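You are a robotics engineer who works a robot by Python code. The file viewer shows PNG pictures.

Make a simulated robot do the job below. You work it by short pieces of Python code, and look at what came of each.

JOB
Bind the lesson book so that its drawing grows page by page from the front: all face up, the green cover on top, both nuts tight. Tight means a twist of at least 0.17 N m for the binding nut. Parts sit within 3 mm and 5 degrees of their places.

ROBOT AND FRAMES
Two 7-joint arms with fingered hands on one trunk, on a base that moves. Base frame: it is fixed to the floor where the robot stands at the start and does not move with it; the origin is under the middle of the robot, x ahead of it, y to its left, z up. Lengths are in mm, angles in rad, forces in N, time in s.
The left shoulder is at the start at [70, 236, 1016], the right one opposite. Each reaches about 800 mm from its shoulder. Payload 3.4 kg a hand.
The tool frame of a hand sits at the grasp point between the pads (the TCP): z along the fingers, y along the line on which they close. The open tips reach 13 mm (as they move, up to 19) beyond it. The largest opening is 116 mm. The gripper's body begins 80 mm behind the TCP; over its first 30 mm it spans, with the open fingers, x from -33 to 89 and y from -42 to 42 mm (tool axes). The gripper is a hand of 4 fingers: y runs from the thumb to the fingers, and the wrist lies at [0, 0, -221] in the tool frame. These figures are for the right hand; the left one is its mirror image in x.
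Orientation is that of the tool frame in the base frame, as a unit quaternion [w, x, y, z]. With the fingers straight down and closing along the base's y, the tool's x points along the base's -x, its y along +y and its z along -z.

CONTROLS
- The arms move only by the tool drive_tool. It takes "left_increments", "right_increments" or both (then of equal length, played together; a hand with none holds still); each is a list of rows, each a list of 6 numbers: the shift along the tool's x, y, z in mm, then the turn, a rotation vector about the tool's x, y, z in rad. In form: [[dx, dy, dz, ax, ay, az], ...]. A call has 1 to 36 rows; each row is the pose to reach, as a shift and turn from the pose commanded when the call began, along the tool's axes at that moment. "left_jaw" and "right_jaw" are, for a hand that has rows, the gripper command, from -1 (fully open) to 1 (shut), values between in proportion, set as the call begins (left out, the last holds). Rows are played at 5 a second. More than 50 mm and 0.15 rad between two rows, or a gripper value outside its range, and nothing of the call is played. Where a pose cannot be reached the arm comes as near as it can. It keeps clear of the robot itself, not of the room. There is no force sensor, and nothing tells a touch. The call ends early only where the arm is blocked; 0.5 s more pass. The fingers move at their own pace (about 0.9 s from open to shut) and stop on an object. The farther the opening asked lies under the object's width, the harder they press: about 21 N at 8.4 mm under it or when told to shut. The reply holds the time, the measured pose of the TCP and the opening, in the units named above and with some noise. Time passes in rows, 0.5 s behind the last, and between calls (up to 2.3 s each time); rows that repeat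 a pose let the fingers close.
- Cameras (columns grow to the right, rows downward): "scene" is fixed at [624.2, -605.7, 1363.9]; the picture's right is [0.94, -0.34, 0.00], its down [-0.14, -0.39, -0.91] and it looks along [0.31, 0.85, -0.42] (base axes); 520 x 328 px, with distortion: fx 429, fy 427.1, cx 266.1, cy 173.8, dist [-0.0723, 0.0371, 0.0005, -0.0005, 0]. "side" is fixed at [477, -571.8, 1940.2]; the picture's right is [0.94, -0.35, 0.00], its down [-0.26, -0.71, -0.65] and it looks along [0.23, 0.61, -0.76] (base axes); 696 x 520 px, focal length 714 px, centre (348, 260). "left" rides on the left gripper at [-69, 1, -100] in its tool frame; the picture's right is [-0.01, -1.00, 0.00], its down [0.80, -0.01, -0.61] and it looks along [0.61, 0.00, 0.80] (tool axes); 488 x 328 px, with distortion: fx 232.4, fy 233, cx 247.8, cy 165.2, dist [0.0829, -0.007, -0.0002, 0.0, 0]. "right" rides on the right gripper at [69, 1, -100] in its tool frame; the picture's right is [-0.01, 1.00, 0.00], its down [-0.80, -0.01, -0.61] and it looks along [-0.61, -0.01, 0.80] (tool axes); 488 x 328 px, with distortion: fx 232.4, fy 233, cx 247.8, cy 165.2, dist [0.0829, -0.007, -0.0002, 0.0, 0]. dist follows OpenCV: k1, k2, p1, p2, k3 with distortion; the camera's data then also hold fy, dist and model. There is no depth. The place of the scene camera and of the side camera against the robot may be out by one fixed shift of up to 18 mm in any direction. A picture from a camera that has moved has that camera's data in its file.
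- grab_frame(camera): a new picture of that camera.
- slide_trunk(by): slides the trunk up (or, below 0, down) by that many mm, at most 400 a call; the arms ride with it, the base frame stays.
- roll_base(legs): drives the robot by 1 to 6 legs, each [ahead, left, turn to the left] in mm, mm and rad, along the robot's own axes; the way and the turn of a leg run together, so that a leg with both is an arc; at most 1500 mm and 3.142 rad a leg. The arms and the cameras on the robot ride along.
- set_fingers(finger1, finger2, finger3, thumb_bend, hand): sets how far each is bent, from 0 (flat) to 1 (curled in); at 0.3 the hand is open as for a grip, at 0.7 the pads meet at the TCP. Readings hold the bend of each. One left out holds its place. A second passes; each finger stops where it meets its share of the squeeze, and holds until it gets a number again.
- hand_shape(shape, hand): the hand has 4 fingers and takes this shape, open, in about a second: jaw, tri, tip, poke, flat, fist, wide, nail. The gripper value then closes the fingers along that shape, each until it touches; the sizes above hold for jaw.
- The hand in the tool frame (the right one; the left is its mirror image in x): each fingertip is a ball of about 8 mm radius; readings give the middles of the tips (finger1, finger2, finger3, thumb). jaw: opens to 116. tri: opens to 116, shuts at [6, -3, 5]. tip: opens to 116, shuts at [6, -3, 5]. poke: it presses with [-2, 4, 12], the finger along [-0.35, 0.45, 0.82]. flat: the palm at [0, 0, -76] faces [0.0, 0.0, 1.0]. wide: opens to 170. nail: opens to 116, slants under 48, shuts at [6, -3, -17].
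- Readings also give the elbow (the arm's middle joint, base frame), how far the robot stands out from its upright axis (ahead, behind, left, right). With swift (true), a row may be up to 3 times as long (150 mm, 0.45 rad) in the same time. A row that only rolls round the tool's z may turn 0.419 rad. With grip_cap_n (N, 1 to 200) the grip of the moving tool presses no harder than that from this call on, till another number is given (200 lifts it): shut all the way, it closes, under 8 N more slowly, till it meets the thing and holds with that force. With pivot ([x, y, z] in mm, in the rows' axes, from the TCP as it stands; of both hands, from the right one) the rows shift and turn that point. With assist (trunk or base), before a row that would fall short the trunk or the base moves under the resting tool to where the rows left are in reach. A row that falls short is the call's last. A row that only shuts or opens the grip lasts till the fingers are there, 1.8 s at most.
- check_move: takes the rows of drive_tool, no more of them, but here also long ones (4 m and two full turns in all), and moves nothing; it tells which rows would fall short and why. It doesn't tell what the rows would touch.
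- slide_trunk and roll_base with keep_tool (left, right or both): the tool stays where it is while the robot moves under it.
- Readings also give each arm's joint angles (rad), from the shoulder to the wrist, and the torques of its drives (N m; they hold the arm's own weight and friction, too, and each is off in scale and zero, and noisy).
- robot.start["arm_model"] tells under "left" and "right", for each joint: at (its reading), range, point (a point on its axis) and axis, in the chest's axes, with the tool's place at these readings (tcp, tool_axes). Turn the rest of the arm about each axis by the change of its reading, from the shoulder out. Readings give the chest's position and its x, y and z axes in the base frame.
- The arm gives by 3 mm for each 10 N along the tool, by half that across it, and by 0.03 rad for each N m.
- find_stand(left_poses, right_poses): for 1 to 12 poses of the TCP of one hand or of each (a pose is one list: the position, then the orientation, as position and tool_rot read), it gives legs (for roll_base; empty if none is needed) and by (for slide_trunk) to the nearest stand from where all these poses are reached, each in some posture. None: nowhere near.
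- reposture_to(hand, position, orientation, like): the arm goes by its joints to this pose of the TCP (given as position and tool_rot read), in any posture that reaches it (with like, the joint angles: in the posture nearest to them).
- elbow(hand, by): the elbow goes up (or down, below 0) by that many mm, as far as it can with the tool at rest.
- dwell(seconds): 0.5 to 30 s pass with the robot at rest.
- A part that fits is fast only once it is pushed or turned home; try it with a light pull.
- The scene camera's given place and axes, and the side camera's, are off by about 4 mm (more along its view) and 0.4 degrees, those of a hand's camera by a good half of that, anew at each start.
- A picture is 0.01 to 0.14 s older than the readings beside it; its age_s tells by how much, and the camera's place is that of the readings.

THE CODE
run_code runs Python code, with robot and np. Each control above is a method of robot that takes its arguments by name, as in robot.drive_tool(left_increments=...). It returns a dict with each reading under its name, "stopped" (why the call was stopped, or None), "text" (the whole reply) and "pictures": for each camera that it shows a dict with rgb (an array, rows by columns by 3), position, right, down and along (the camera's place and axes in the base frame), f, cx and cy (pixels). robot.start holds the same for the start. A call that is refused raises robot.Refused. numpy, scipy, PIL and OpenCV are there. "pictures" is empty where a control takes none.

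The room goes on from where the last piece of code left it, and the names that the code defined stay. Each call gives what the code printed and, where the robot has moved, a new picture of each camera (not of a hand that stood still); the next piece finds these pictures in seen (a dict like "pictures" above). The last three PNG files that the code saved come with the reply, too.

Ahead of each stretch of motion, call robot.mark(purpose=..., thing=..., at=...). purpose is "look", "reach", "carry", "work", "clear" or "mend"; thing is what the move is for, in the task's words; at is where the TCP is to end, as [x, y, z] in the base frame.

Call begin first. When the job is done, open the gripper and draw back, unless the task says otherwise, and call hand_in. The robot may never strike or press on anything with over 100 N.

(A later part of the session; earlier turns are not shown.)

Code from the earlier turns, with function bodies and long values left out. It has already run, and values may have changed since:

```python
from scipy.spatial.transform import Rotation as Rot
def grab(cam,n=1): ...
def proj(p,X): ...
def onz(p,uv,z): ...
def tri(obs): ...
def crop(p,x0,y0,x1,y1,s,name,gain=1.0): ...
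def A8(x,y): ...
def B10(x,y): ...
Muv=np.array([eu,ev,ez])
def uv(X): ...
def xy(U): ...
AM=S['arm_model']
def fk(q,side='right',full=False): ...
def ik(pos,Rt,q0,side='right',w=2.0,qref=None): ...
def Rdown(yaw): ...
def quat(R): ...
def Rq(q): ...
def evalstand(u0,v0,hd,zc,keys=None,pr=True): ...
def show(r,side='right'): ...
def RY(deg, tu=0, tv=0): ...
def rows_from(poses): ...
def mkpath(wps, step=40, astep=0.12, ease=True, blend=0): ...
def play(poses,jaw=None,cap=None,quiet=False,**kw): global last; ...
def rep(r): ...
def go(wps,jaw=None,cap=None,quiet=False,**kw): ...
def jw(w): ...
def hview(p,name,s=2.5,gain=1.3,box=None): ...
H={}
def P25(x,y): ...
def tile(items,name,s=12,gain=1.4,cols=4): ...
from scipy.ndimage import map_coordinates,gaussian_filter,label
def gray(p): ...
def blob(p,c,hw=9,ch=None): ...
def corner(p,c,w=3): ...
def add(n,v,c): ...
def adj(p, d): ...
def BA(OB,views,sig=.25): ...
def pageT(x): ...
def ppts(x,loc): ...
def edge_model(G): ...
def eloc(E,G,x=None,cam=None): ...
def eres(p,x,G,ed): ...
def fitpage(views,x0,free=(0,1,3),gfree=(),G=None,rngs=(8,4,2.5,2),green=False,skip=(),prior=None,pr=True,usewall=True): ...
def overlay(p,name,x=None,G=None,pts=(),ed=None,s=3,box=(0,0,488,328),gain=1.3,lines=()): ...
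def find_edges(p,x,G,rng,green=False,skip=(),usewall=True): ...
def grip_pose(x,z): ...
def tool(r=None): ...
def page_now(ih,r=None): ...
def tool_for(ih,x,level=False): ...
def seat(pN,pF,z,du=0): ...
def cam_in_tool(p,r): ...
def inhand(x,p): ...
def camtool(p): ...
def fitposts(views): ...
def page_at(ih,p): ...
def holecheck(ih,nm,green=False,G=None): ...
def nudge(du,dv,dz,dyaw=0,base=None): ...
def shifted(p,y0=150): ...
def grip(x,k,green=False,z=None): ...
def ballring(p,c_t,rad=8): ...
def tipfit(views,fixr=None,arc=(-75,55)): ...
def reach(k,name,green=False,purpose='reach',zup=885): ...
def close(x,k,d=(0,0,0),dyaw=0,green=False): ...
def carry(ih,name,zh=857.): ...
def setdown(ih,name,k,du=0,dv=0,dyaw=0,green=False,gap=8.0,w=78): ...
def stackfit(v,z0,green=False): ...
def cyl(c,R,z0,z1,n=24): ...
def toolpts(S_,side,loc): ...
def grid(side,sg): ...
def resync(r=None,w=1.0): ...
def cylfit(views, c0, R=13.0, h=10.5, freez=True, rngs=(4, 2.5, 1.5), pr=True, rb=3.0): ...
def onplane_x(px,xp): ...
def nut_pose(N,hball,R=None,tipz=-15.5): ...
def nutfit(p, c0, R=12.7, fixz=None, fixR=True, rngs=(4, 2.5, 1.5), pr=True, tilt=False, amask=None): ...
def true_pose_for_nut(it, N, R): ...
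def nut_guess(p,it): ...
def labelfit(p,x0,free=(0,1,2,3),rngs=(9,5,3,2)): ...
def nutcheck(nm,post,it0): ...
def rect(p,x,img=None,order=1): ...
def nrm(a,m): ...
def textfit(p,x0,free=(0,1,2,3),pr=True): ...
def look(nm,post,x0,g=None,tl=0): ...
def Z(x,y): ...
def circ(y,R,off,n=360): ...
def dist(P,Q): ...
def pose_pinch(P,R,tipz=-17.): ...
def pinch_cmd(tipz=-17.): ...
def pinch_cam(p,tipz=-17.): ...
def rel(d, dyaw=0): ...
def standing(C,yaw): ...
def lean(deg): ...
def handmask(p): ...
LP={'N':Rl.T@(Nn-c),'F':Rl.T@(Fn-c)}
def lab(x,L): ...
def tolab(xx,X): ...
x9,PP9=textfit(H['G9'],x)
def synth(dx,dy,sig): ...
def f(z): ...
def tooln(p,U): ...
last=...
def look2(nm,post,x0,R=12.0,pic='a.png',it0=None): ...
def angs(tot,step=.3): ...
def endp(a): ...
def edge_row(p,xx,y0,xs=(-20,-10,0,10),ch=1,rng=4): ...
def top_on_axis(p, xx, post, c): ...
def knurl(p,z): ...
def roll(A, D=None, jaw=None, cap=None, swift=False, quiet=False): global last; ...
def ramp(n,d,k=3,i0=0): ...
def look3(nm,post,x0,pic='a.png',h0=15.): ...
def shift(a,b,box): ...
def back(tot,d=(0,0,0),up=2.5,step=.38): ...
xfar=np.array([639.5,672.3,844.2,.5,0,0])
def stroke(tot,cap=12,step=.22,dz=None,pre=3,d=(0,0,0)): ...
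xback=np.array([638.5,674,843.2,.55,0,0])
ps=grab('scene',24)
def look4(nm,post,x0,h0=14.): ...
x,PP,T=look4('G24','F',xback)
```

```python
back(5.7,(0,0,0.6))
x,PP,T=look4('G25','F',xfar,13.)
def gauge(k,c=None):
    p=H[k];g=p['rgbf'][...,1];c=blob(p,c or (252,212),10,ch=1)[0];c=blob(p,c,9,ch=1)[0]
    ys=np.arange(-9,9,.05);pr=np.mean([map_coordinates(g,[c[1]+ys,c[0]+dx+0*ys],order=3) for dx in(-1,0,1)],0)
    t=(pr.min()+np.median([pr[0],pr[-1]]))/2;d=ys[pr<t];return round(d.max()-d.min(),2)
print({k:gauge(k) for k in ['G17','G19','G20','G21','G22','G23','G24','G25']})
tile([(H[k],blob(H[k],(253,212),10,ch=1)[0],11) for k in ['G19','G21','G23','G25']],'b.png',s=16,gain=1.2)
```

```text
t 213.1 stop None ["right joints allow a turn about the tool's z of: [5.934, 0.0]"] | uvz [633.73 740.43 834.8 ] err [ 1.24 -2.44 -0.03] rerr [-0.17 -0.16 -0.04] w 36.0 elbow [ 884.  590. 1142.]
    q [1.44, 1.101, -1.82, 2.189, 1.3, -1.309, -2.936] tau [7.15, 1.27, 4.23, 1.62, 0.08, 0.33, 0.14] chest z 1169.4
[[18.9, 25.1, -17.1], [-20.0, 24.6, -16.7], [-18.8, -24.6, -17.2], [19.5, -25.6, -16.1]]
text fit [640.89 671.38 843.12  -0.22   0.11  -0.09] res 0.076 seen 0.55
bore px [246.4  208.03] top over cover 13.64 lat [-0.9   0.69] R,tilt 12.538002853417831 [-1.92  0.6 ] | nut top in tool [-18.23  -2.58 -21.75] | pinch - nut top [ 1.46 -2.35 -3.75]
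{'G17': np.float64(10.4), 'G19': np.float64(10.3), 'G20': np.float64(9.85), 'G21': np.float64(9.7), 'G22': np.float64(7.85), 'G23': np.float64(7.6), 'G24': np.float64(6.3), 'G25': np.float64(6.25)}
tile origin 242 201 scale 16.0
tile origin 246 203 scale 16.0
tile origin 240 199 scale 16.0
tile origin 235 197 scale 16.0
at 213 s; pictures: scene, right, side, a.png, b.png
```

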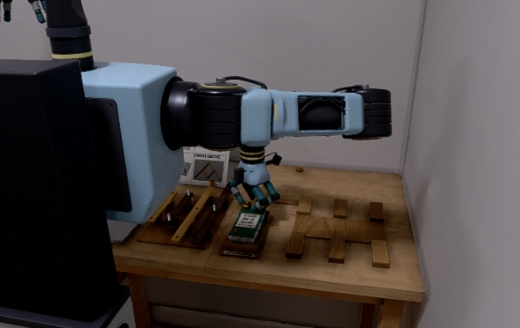

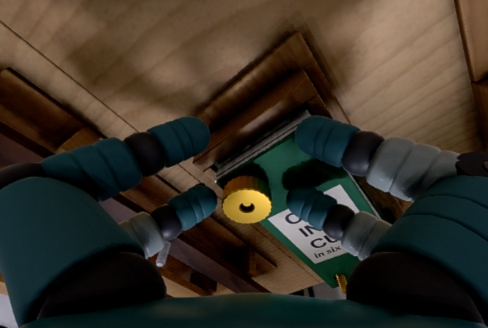

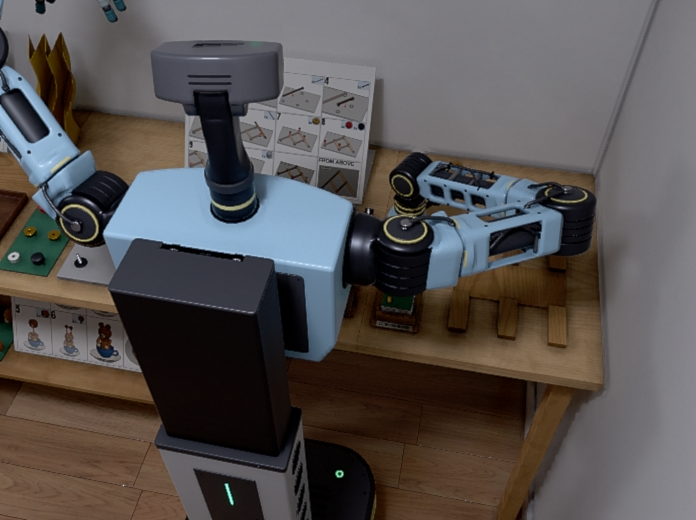

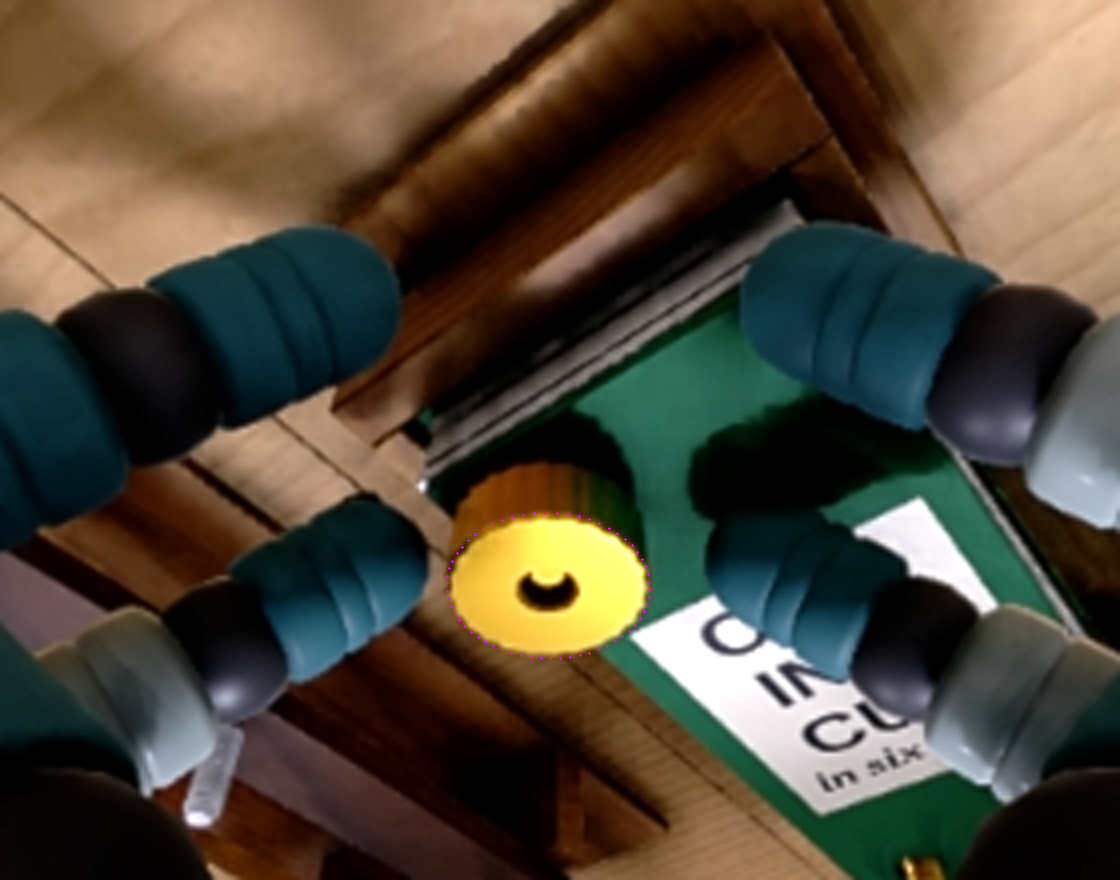

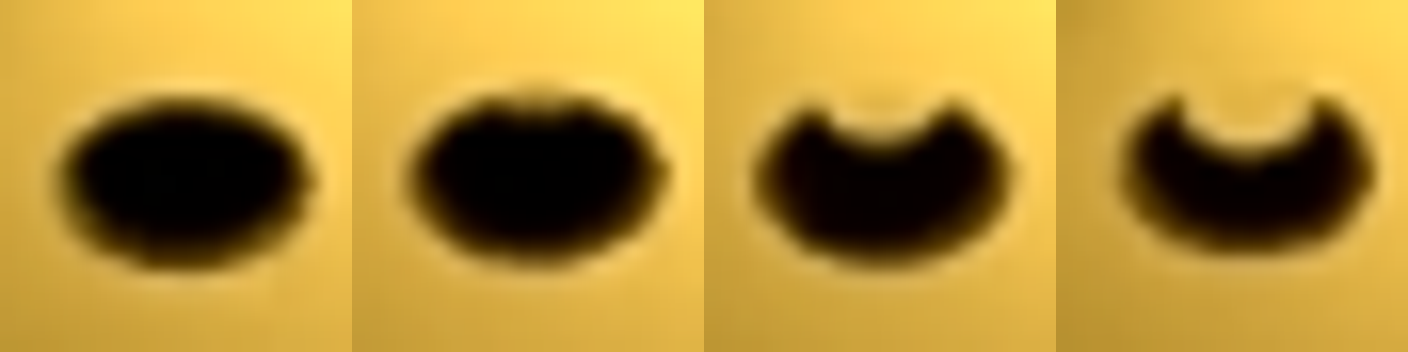

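```python
def stroke(tot,cap=12,step=.25,dz=None,pre=4,d=(0,0,0),tmp=(0,0,0)):
    A=np.r_[np.zeros(pre),angs(tot,step)];dz=-1.2*tot/(2*np.pi) if dz is None else dz
    D=np.outer(A/tot,[0,0,dz])
    if pre: D=D+ramp(len(A),np.add(d,tmp),max(pre//2,1))-np.outer(np.clip(A/1.0,0,1),tmp)
    robot.mark(purpose='work',thing='binding nut',at=endp(tot))
    return roll(A,D,jaw=1 if pre else None,cap=cap,swift=step>.15)
stroke(2.8,cap=200,d=(0,0,-.3),tmp=(-1,1.6,0),pre=5,step=.22)
x,PP,T=look4('G26','F',x9,13.)
```

```text
t 219.1 stop None ["right joints allow a turn about the tool's z of: [3.142, -2.967]"] | uvz [613.9  707.06 835.5 ] err [-2.21 -1.47  1.51] rerr [-0.14 -0.18  0.05] w 3.7 elbow [ 890.  585. 1121.]
    q [1.267, 1.112, -1.674, 2.309, 1.211, -1.391, -0.03] tau [5.87, 4.19, 2.75, 1.85, 0.62, -0.8, 0.4] chest z 1167.9
[[19.6, 4.8, -17.3], [-19.0, 16.1, -18.8], [-18.4, -18.0, -17.4], [19.2, -3.4, -18.7]]
text fit [636.45 668.37 843.84   0.09   0.09   3.08] res 0.039 seen 0.62
bore px [248.21 211.25] top over cover 13.55 lat [-0.9   0.33] R,tilt 12.037967544385797 [0.44 3.36] | nut top in tool [-19.27  -1.76 -22.8 ] | pinch - nut top [-1.67  0.49 -4.81]
at 219 s; pictures: scene, right, side, a.png
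```

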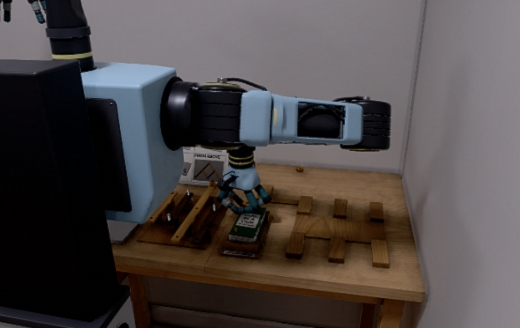

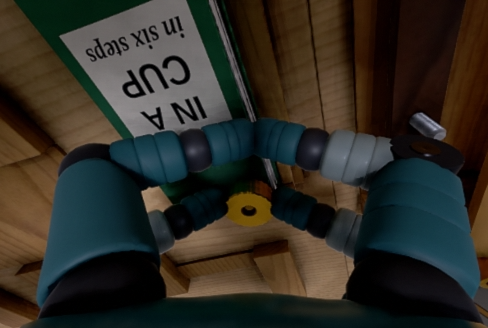

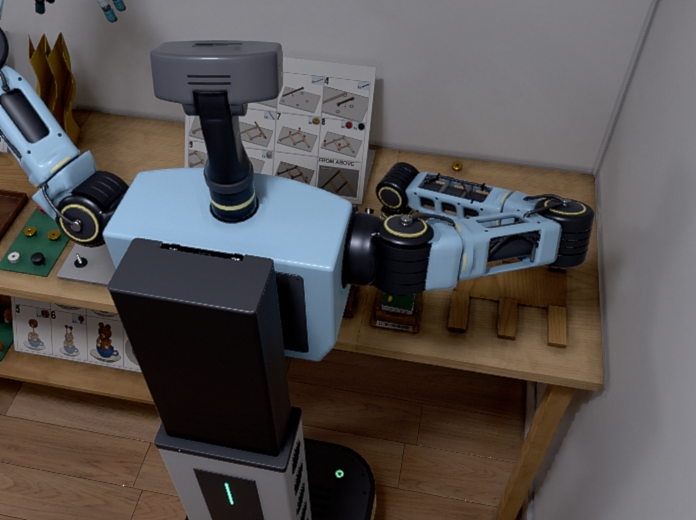

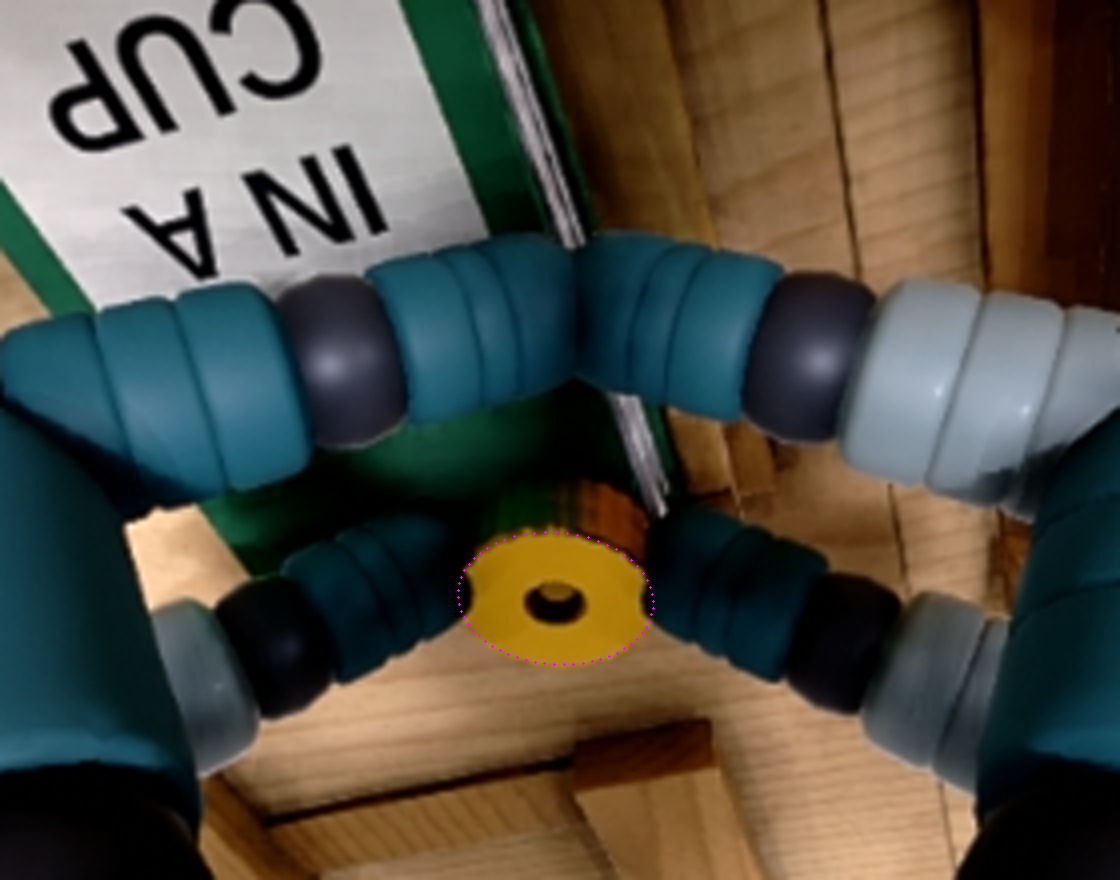

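```python
am=robot.start['arm_model']['right'];print(am if not isinstance(am,dict) else {k:(v if k!='joints' else v[:2]) for k,v in am.items()})
print(last['text'])
ps=grab('scene',24);H['G26s']=ps
tile([(H['G23s'],(240,215),36),(ps,(240,215),36)],'b.png',s=10,gain=2.0)
hview(H['G26'],'a.png',s=6,gain=2.2,box=(330,70,488,220))
```

```text
{'at': [1.99962, 0.26442, -1.34617, 1.22662, 1.87605, -2.01062, -0.49323], 'range': [[-1.15192, 2.96706], [-0.40143, 2.56563], [-2.56563, 2.56563], [0.03491, 2.51327], [-2.86234, 2.86234], [-2.00713, 2.00713], [-3.00197, 3.00197]], 'point': [[67.3, -170.3, 0.1], [67.3, -237.2, 0.0], [139.2, -258.6, 33.1], [311.1, -281.8, 119.2], [374.8, -220.6, 168.7], [462.7, -56.0, 257.0], [462.9, -56.0, 202.0]], 'axis': [[0.0, -1.0, -0.001], [0.4183, 0.001, -0.9083], [0.8767, -0.2618, 0.4034], [-0.4606, -0.2159, 0.8609], [0.4261, 0.7971, 0.4279], [0.8811, -0.473, 0.0038], [0.0045, 0.0004, -1.0]], 'slides': [False, False, False, False, False, False, False], 'tcp': [463.7, -56.0, 35.6], 'tool_axes': [[-1.0, -0.0005, -0.0045], [-0.0005, 1.0, 0.0004], [0.0045, 0.0004, -1.0]]}
time_s: 219.1
left_position: [443.0, 663.5, 1290.2]
left_tool_rot: [0.0, -0.488, 0.873, -0.001]
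left_width: 115.9
left_shape: jaw
left_bend: [0.3, 0.3, 0.3, 0.3]
left_fingertips: [[-19.6, 65.9, 4.8], [19.1, 65.7, 4.8], [19.2, -65.7, 4.6], [-18.6, -65.9, 5.2]]
left_joint angles: [2.824, 0.75, -2.463, 1.14, -0.894, 2.025, -1.424]
left_joint torques: [8.16, -5.35, 4.33, -2.65, -0.03, -0.04, 0.0]
left_elbow: [286.8, 443.5, 1365.4]
right_position: [895.3, 274.3, 835.5]
right_tool_rot: [0.0, -0.349, 0.937, -0.002]
right_width: 3.7
right_shape: nail
right_bend: [0.77, 0.71, 0.68, 0.56]
right_fingertips: [[19.6, 4.8, -17.3], [-19.0, 16.1, -18.8], [-18.4, -18.0, -17.4], [19.2, -3.4, -18.7]]
right_joint angles: [1.267, 1.112, -1.674, 2.309, 1.211, -1.391, -0.03]
right_joint torques: [5.87, 4.19, 2.75, 1.85, 0.62, -0.8, 0.4]
right_elbow: [1064.7, 24.0, 1120.8]
right joints allow a turn about the tool's z of: [3.142, -2.967]
trunk travel left (down, up): [-676.0, 264.0]
robot x, y, heading: [550.5, 90.9, 1.016]
stands out: [522.0, 263.0, 485.0, 529.0]
chest position: [554.0, 97.4, 1167.9]
chest axes: [[0.526, 0.8505, -0.0029], [-0.8505, 0.526, -0.0011], [0.0006, 0.003, 1.0]]
tile origin 204 179 scale 10.0
tile origin 204 179 scale 10.0
at 219 s; pictures: b.png, a.png
```

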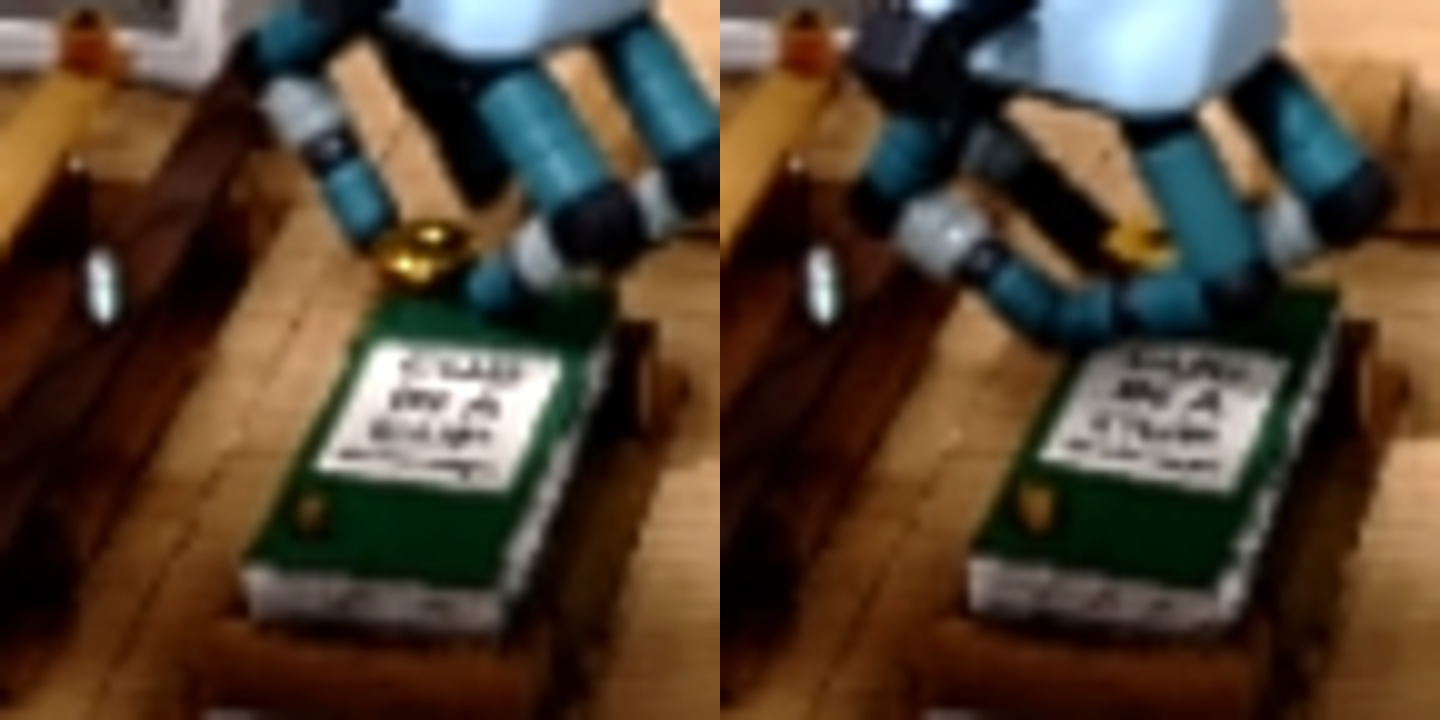

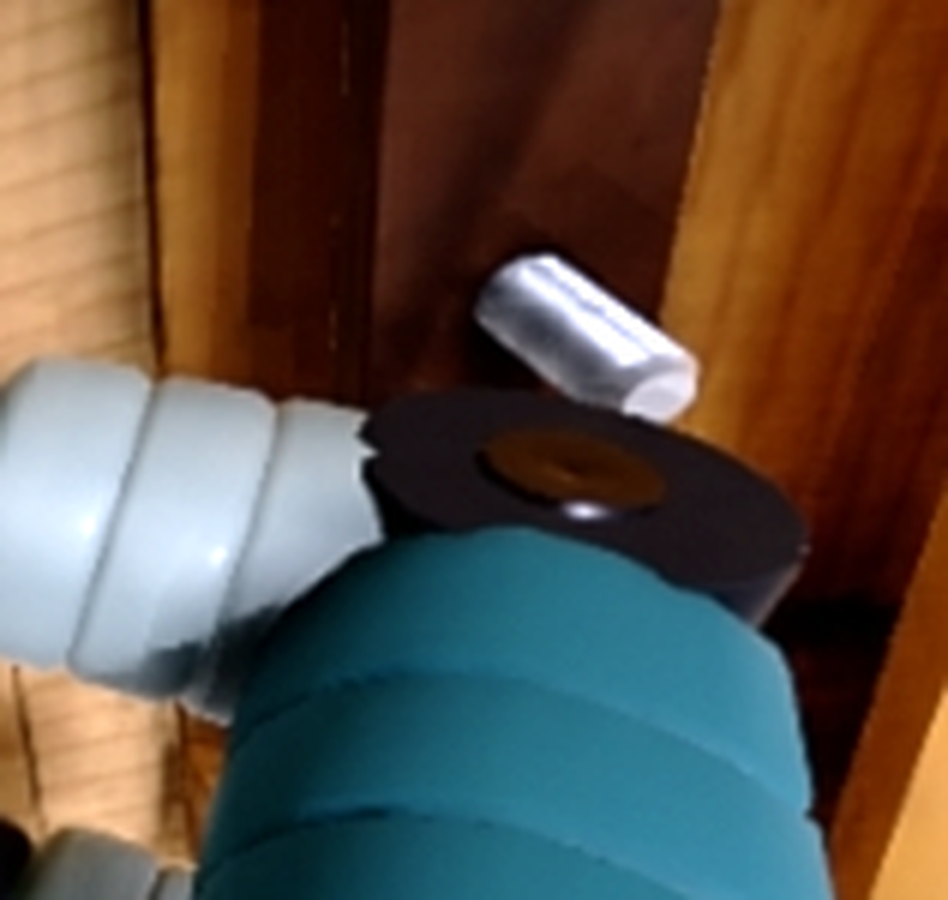

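```python
def wrench(q,tau,base,yawR):
    m=AM['right'];R=np.eye(3);t=np.zeros(3);Ps=[];As=[]
    for i in range(7):
        a=np.array(m['axis'][i]);a=a/np.linalg.norm(a);p=np.array(m['point'][i]);Ps.append(R@p+t);As.append(R@a)
        Ri=Rot.from_rotvec(a*(q[i]-m['at'][i])).as_matrix();t=R@(p-Ri@p)+t;R=R@Ri
    pos,Rt=fk(q);N=pos+Rt@[-19.3,0,-18];C=Muv@np.array(last['chest axes']).T
    J=np.array([np.r_[C@np.cross(a,N-p)/1000,(C@a)[2]] for a,p in zip(As,Ps)])
    w=1/np.array([.6,.6,.5,.5,.12,.12,.04]);F=np.linalg.lstsq(J*w[:,None],(np.array(tau)-base)*w,rcond=None)[0]
    return F   # force (u,v,z) and twist about +z that the hand puts on the nut
b0=np.array([7.0,2.0,3.9,1.5,.2,.3,.24])
print('G26',wrench(last['right_joint angles'],last['right_joint torques'],b0,0))
print('G16',wrench([1.304,1.127,-1.709,2.309,1.22,-1.374,-0.346],[6.7,3.56,3.38,1.0,-0.09,0.13,0.23],b0,0))
b1=np.array([6.86,2.19,4.1,1.67,.21,.27,.24])
print('G20',wrench([1.087,1.052,-1.436,2.15,1.213,-1.461,2.738],[6.18,2.47,3.13,2.38,0.99,-0.14,0.25],b1,0))
print('G22',wrench([1.117,1.061,-1.454,2.159,1.234,-1.457,2.737],[5.92,2.56,3.26,2.9,1.17,-0.23,0.26],b1,0))
print('G24',wrench([1.094,1.061,-1.438,2.166,1.22,-1.464,2.742],[6.11,2.9,3.92,2.49,0.62,0.08,0.23],b1,0))
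print(gauge('G26',(248,211)))
tile([(H[k],blob(H[k],(250,211),10,ch=1)[0],11) for k in ['G23','G25','G26']],'b.png',s=16,gain=1.5)
```

```text
G26 [ 4.55 -3.87  1.28 -0.05]
G16 [ 1.51  1.16 -2.2   0.04]
G20 [ 0.3  -4.1   1.27 -0.02]
G22 [ 0.29 -5.08  2.24 -0.03]
G24 [ 0.14 -2.22  0.99  0.  ]
6.3
tile origin 240 199 scale 16.0
tile origin 235 197 scale 16.0
tile origin 237 200 scale 16.0
at 219 s; pictures: b.png
```

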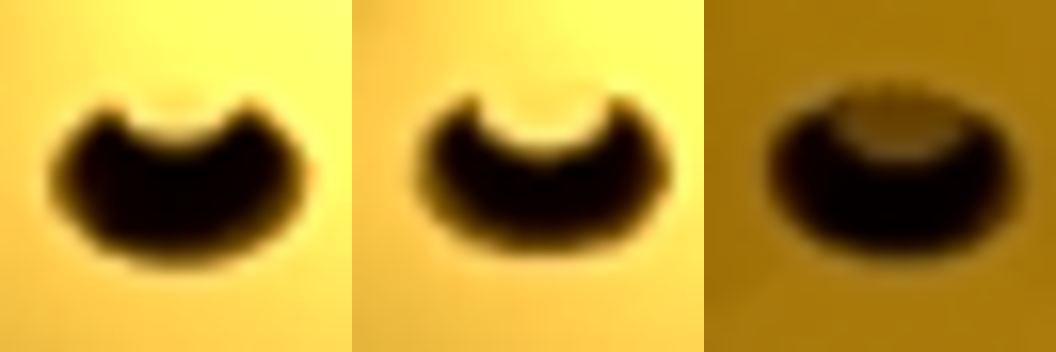

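```python
def turn(tot,d=(0,0,0),step=.22,dz=None,k=3):
    A=angs(tot,step);dz=-1.2*tot/(2*np.pi) if dz is None else dz
    robot.mark(purpose='work',thing='binding nut',at=endp(tot))
    roll(A,np.outer(A/tot,[0,0,dz])+ramp(len(A),d,k),swift=step>.15)
def feel(b=None):
    b=b0 if b is None else b
    print('force, twist on nut',wrench(last['right_joint angles'],last['right_joint torques'],b,0))
turn(2.9,(-1.0,.5,-1.5)); feel(b1)
x,PP,T=look4('G27','F',xback,13.); print(gauge('G27'))
```

```text
t 222.7 stop None ["right joints allow a turn about the tool's z of: [0.175, -5.76]"] | uvz [620.76 745.89 833.1 ] err [-0.2  -1.01  1.16] rerr [ 0.06  0.1  -0.14] w 2.4 elbow [ 880.  585. 1098.]
    q [1.063, 1.058, -1.419, 2.166, 1.201, -1.464, 2.745] tau [6.35, 2.77, 3.8, 3.07, 1.01, 0.23, 0.27] chest z 1170.4
[[18.9, 4.1, -18.9], [-19.6, 14.5, -18.9], [-18.5, -15.9, -20.0], [19.1, -3.3, -19.0]]
force, twist on nut [-1.13 -3.43  2.24 -0.02]
text fit [638.64 671.95 843.13   0.1    0.14  -0.45] res 0.053 seen 0.80
bore px [250.07 210.79] top over cover 11.64 lat [-0.71  0.05] R,tilt 11.992515701648045 [-1.64 -1.14] | nut top in tool [-19.51  -0.73 -21.58] | pinch - nut top [ 0.73  0.22 -3.59]
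5.05
at 223 s; pictures: scene, right, side, a.png
```

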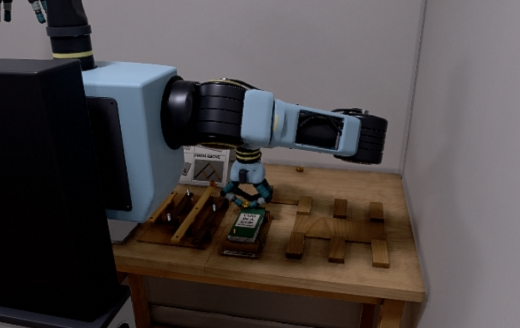

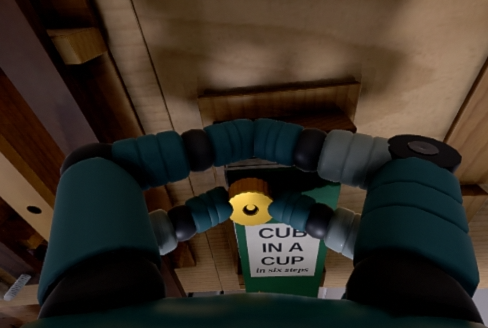

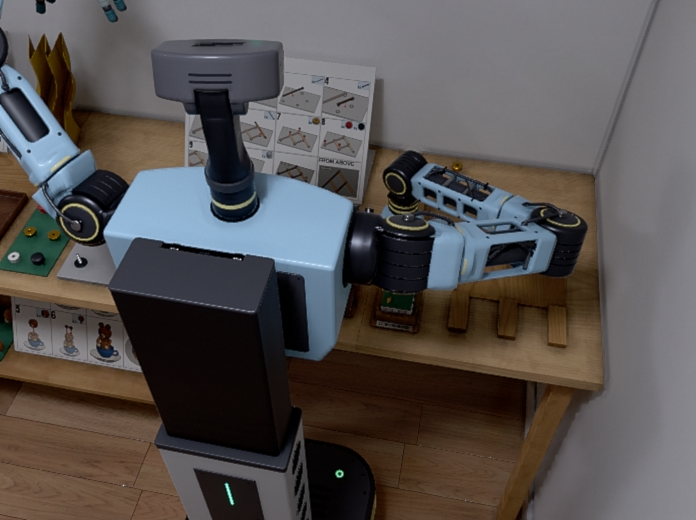

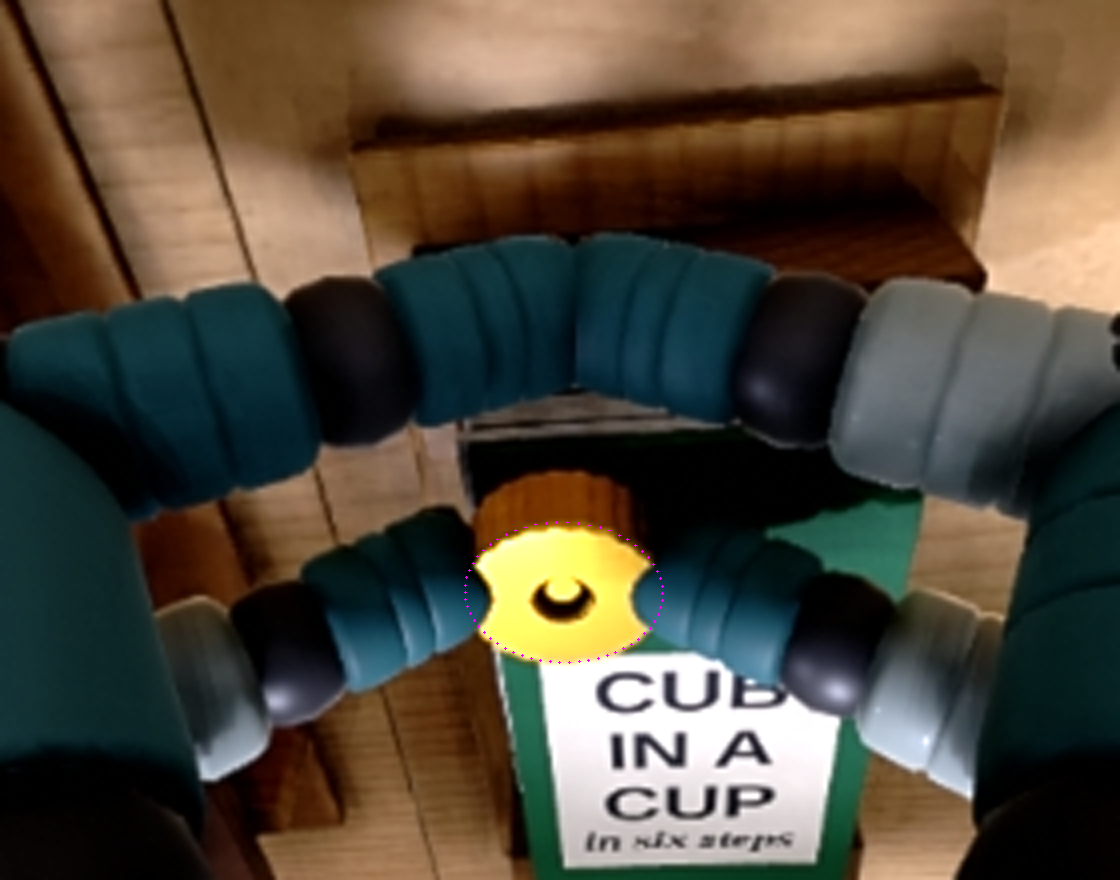

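```python
back(5.7,(0,.3,1.5),up=4)
x,PP,T=look4('G28','F',xfar,12.5); print(gauge('G28')); feel(np.array([7.5,1.7,4.2,1.6,.1,.32,.15]))
```

```text
t 227.4 stop None ["right joints allow a turn about the tool's z of: [5.934, 0.0]"] | uvz [630.31 742.31 833.9 ] err [-1.17 -1.36  0.46] rerr [-0.17 -0.16  0.19] w 35.7 elbow [ 884.  596. 1137.]
    q [1.41, 1.084, -1.791, 2.176, 1.297, -1.323, -2.936] tau [7.41, 2.14, 3.56, 1.77, -0.04, 0.2, 0.23] chest z 1169.2
[[18.9, 24.8, -16.8], [-18.0, 25.3, -16.6], [-19.4, -25.0, -16.6], [19.0, -25.2, -16.9]]
text fit [639.63 672.41 842.98   0.17   0.2   -0.54] res 0.090 seen 0.55
bore px [253.59 207.84] top over cover 12.71 lat [-0.62  0.44] R,tilt 12.552159195855172 [-1.74  0.6 ] | nut top in tool [-17.52   0.88 -22.11] | pinch - nut top [-1.72 -0.87 -4.12]
4.8
force, twist on nut [ 0.7   0.14 -1.27 -0.08]
at 227 s; pictures: scene, right, side, a.png
```

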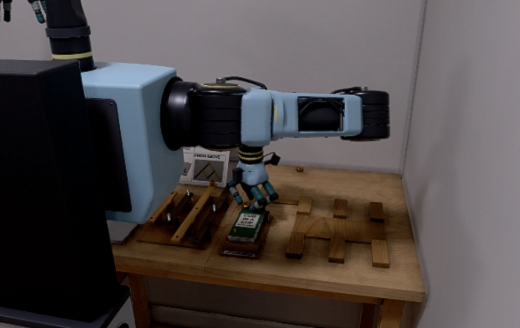

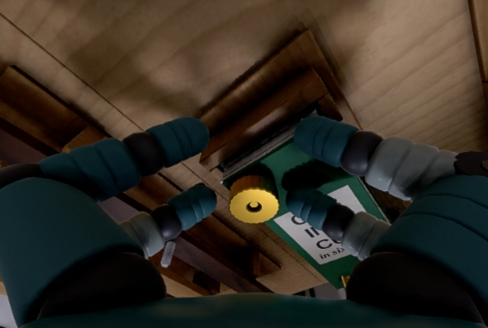

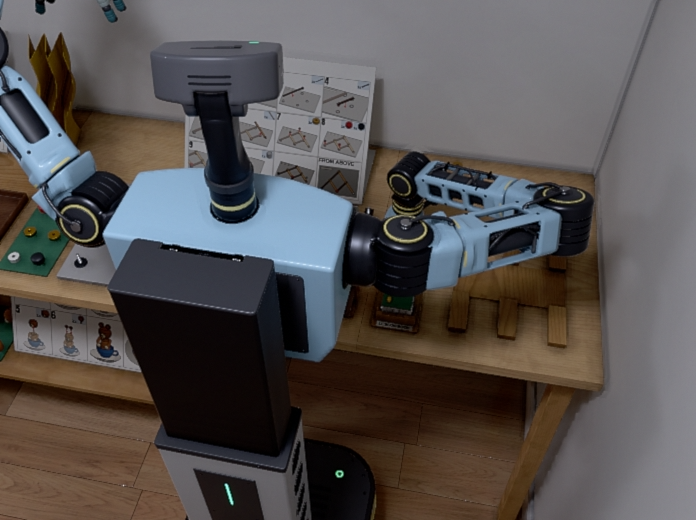

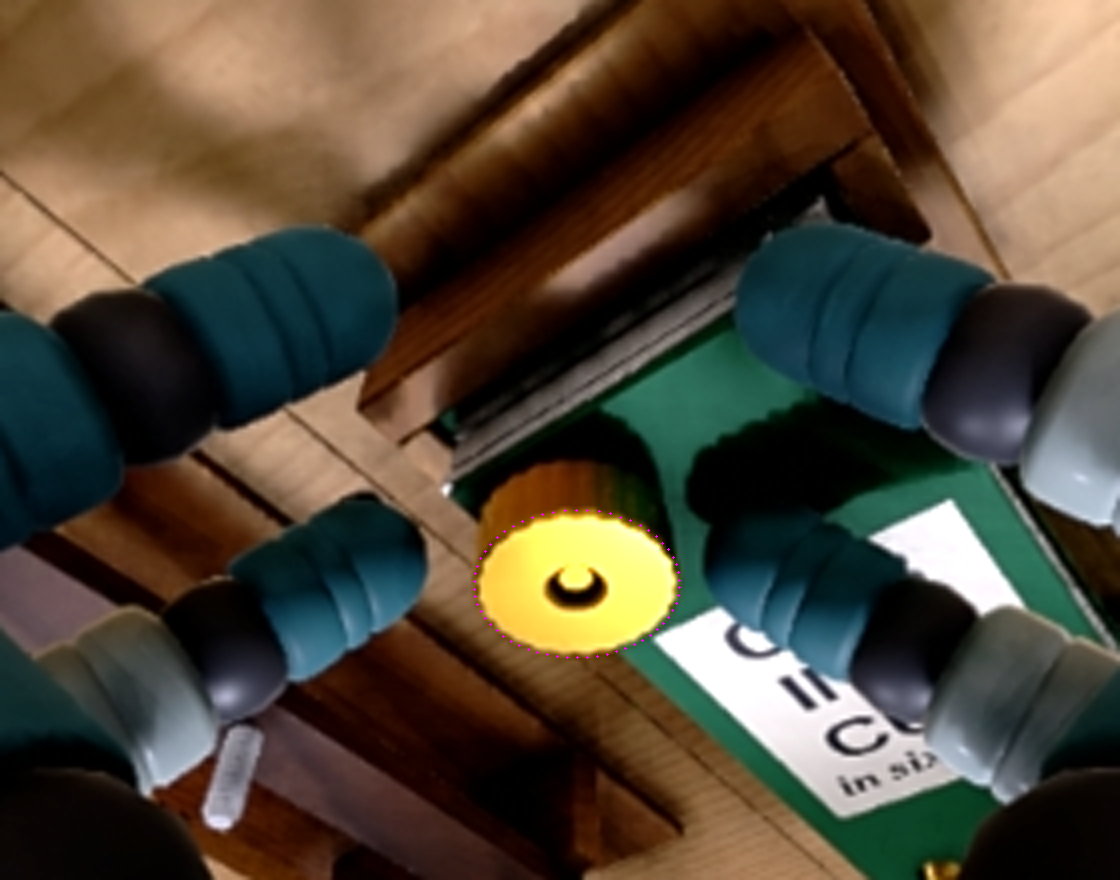

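```python
stroke(2.5,cap=200,d=(.4,-.2,-1.3),tmp=(.9,.9,0),pre=6,step=.2,dz=-.3); feel()
x,PP,T=look4('G29','F',x9,12.5); print(gauge('G29',(252,210)))
```

```text
t 236.8 stop stopped in row 20 (right hand): the arm was blocked; the commanded pose is now the measured one ["right joints allow a turn about the tool's z of: [3.84, -2.269]", 'stopped in row 20 (right hand): the arm was blocked; the commanded pose is now the measured one'] | uvz [632.03 702.58 837.3 ] err [10.79 -5.83  5.46] rerr [ 0.    0.   22.34] w 0.0 elbow [ 897.  569. 1129.]
    q [1.271, 1.182, -1.682, 2.327, 1.213, -1.37, -0.766] tau [3.74, 1.86, 1.07, 1.53, 0.49, 0.55, 0.03] chest z 1171.6
[[19.2, 4.6, -18.3], [-19.3, 2.6, -26.1], [-18.9, -7.0, -23.6], [19.7, -3.5, -18.6]]
force, twist on nut [ -2.04  -0.28 -10.7    0.17]
text fit [631.08 667.97 846.16   0.54  -0.25 -13.3 ] res 0.038 seen 0.58
bore px [275.06 208.82] top over cover 16.51 lat [15.69  8.11] R,tilt 34.75566526226688 [ -7.93 -13.49] | nut top in tool [-30.87  -6.7  -23.25] | pinch - nut top [ -1.76 -13.3   -5.25]
13.4
at 237 s; pictures: scene, right, side, a.png
```

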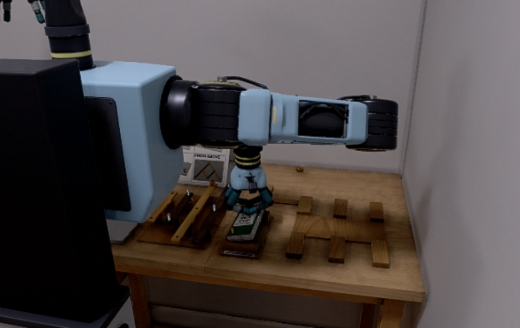

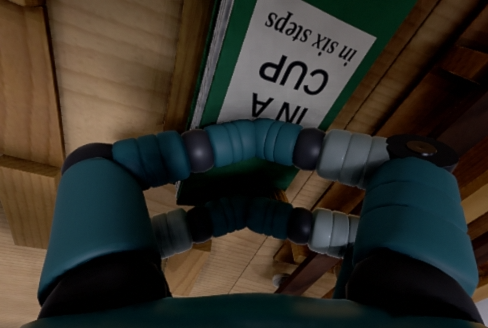

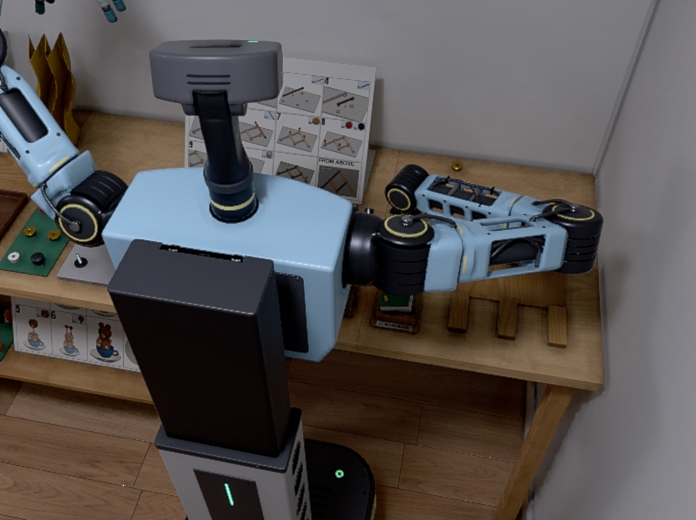

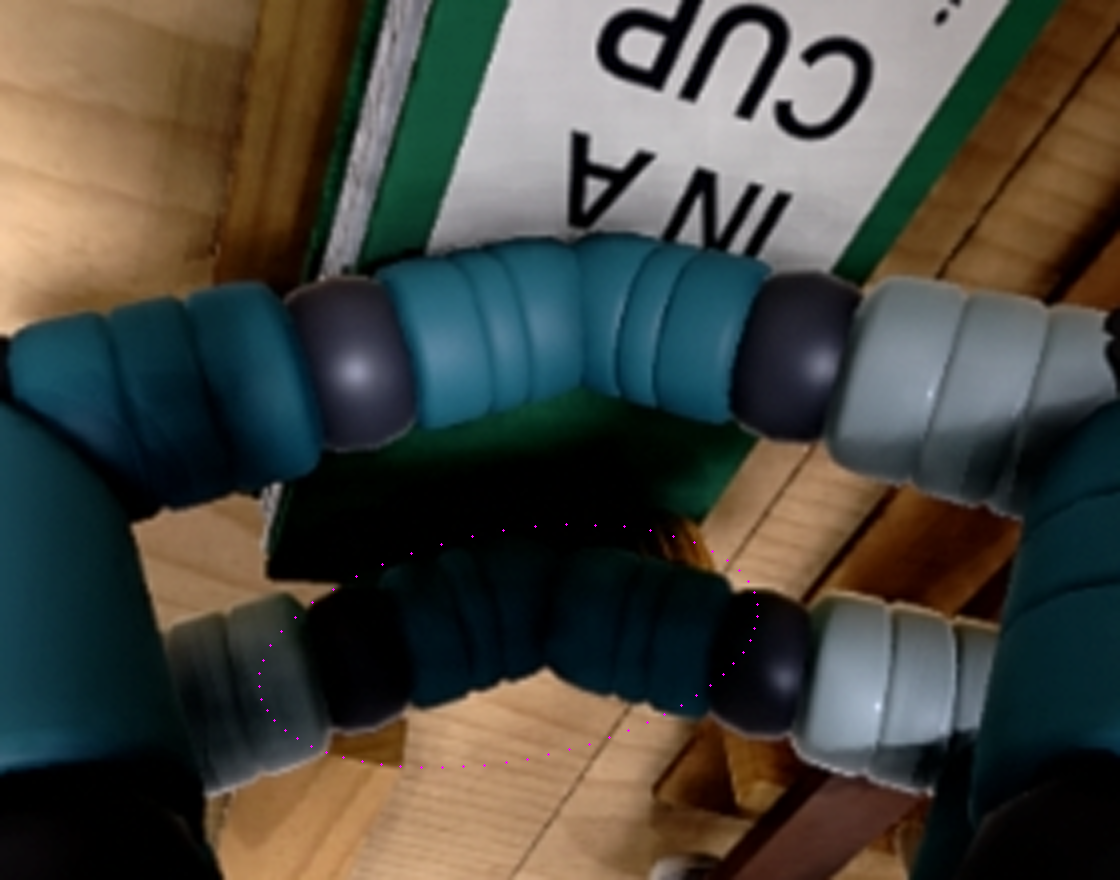

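```python
ps=grab('scene',24);H['G29s']=ps
tile([(H['G23s'],(240,220),42),(ps,(240,220),42)],'b.png',s=9,gain=2.0)
pd=grab('side',16);crop(pd,350,270,450,345,10,'c.png',gain=1.8)
hview(H['G29'],'a.png',s=3,gain=2.6)
print(last['text'])
```

```text
tile origin 198 178 scale 9.0
tile origin 198 178 scale 9.0
time_s: 236.8
left_position: [443.4, 662.5, 1289.3]
left_tool_rot: [0.0, -0.488, 0.873, -0.001]
left_width: 115.9
left_shape: jaw
left_bend: [0.3, 0.3, 0.3, 0.3]
left_fingertips: [[-19.6, 65.9, 4.8], [19.1, 65.7, 4.8], [19.2, -65.7, 4.6], [-18.6, -65.9, 5.2]]
left_joint angles: [2.819, 0.756, -2.463, 1.147, -0.895, 2.018, -1.421]
left_joint torques: [7.92, -6.03, 4.42, -2.67, -0.05, -0.04, 0.0]
left_elbow: [291.2, 444.0, 1364.6]
right_position: [908.3, 260.9, 837.3]
right_tool_rot: [0.0, -0.645, 0.764, 0.0]
right_width: 0.0
right_shape: nail
right_bend: [0.77, 0.8, 0.78, 0.57]
right_fingertips: [[19.2, 4.6, -18.3], [-19.3, 2.6, -26.1], [-18.9, -7.0, -23.6], [19.7, -3.5, -18.6]]
right_joint angles: [1.271, 1.182, -1.682, 2.327, 1.213, -1.37, -0.766]
right_joint torques: [3.74, 1.86, 1.07, 1.53, 0.49, 0.55, 0.03]
right_elbow: [1062.1, 7.5, 1129.1]
right joints allow a turn about the tool's z of: [3.84, -2.269]
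trunk travel left (down, up): [-678.0, 262.0]
robot x, y, heading: [550.5, 91.1, 1.016]
stands out: [521.0, 263.0, 485.0, 541.0]
chest position: [553.8, 94.4, 1171.6]
chest axes: [[0.5257, 0.8507, -0.0004], [-0.8507, 0.5257, -0.0003], [0.0, 0.0005, 1.0]]
stopped in row 20 (right hand): the arm was blocked; the commanded pose is now the measured one
at 237 s; pictures: b.png, c.png, a.png
```

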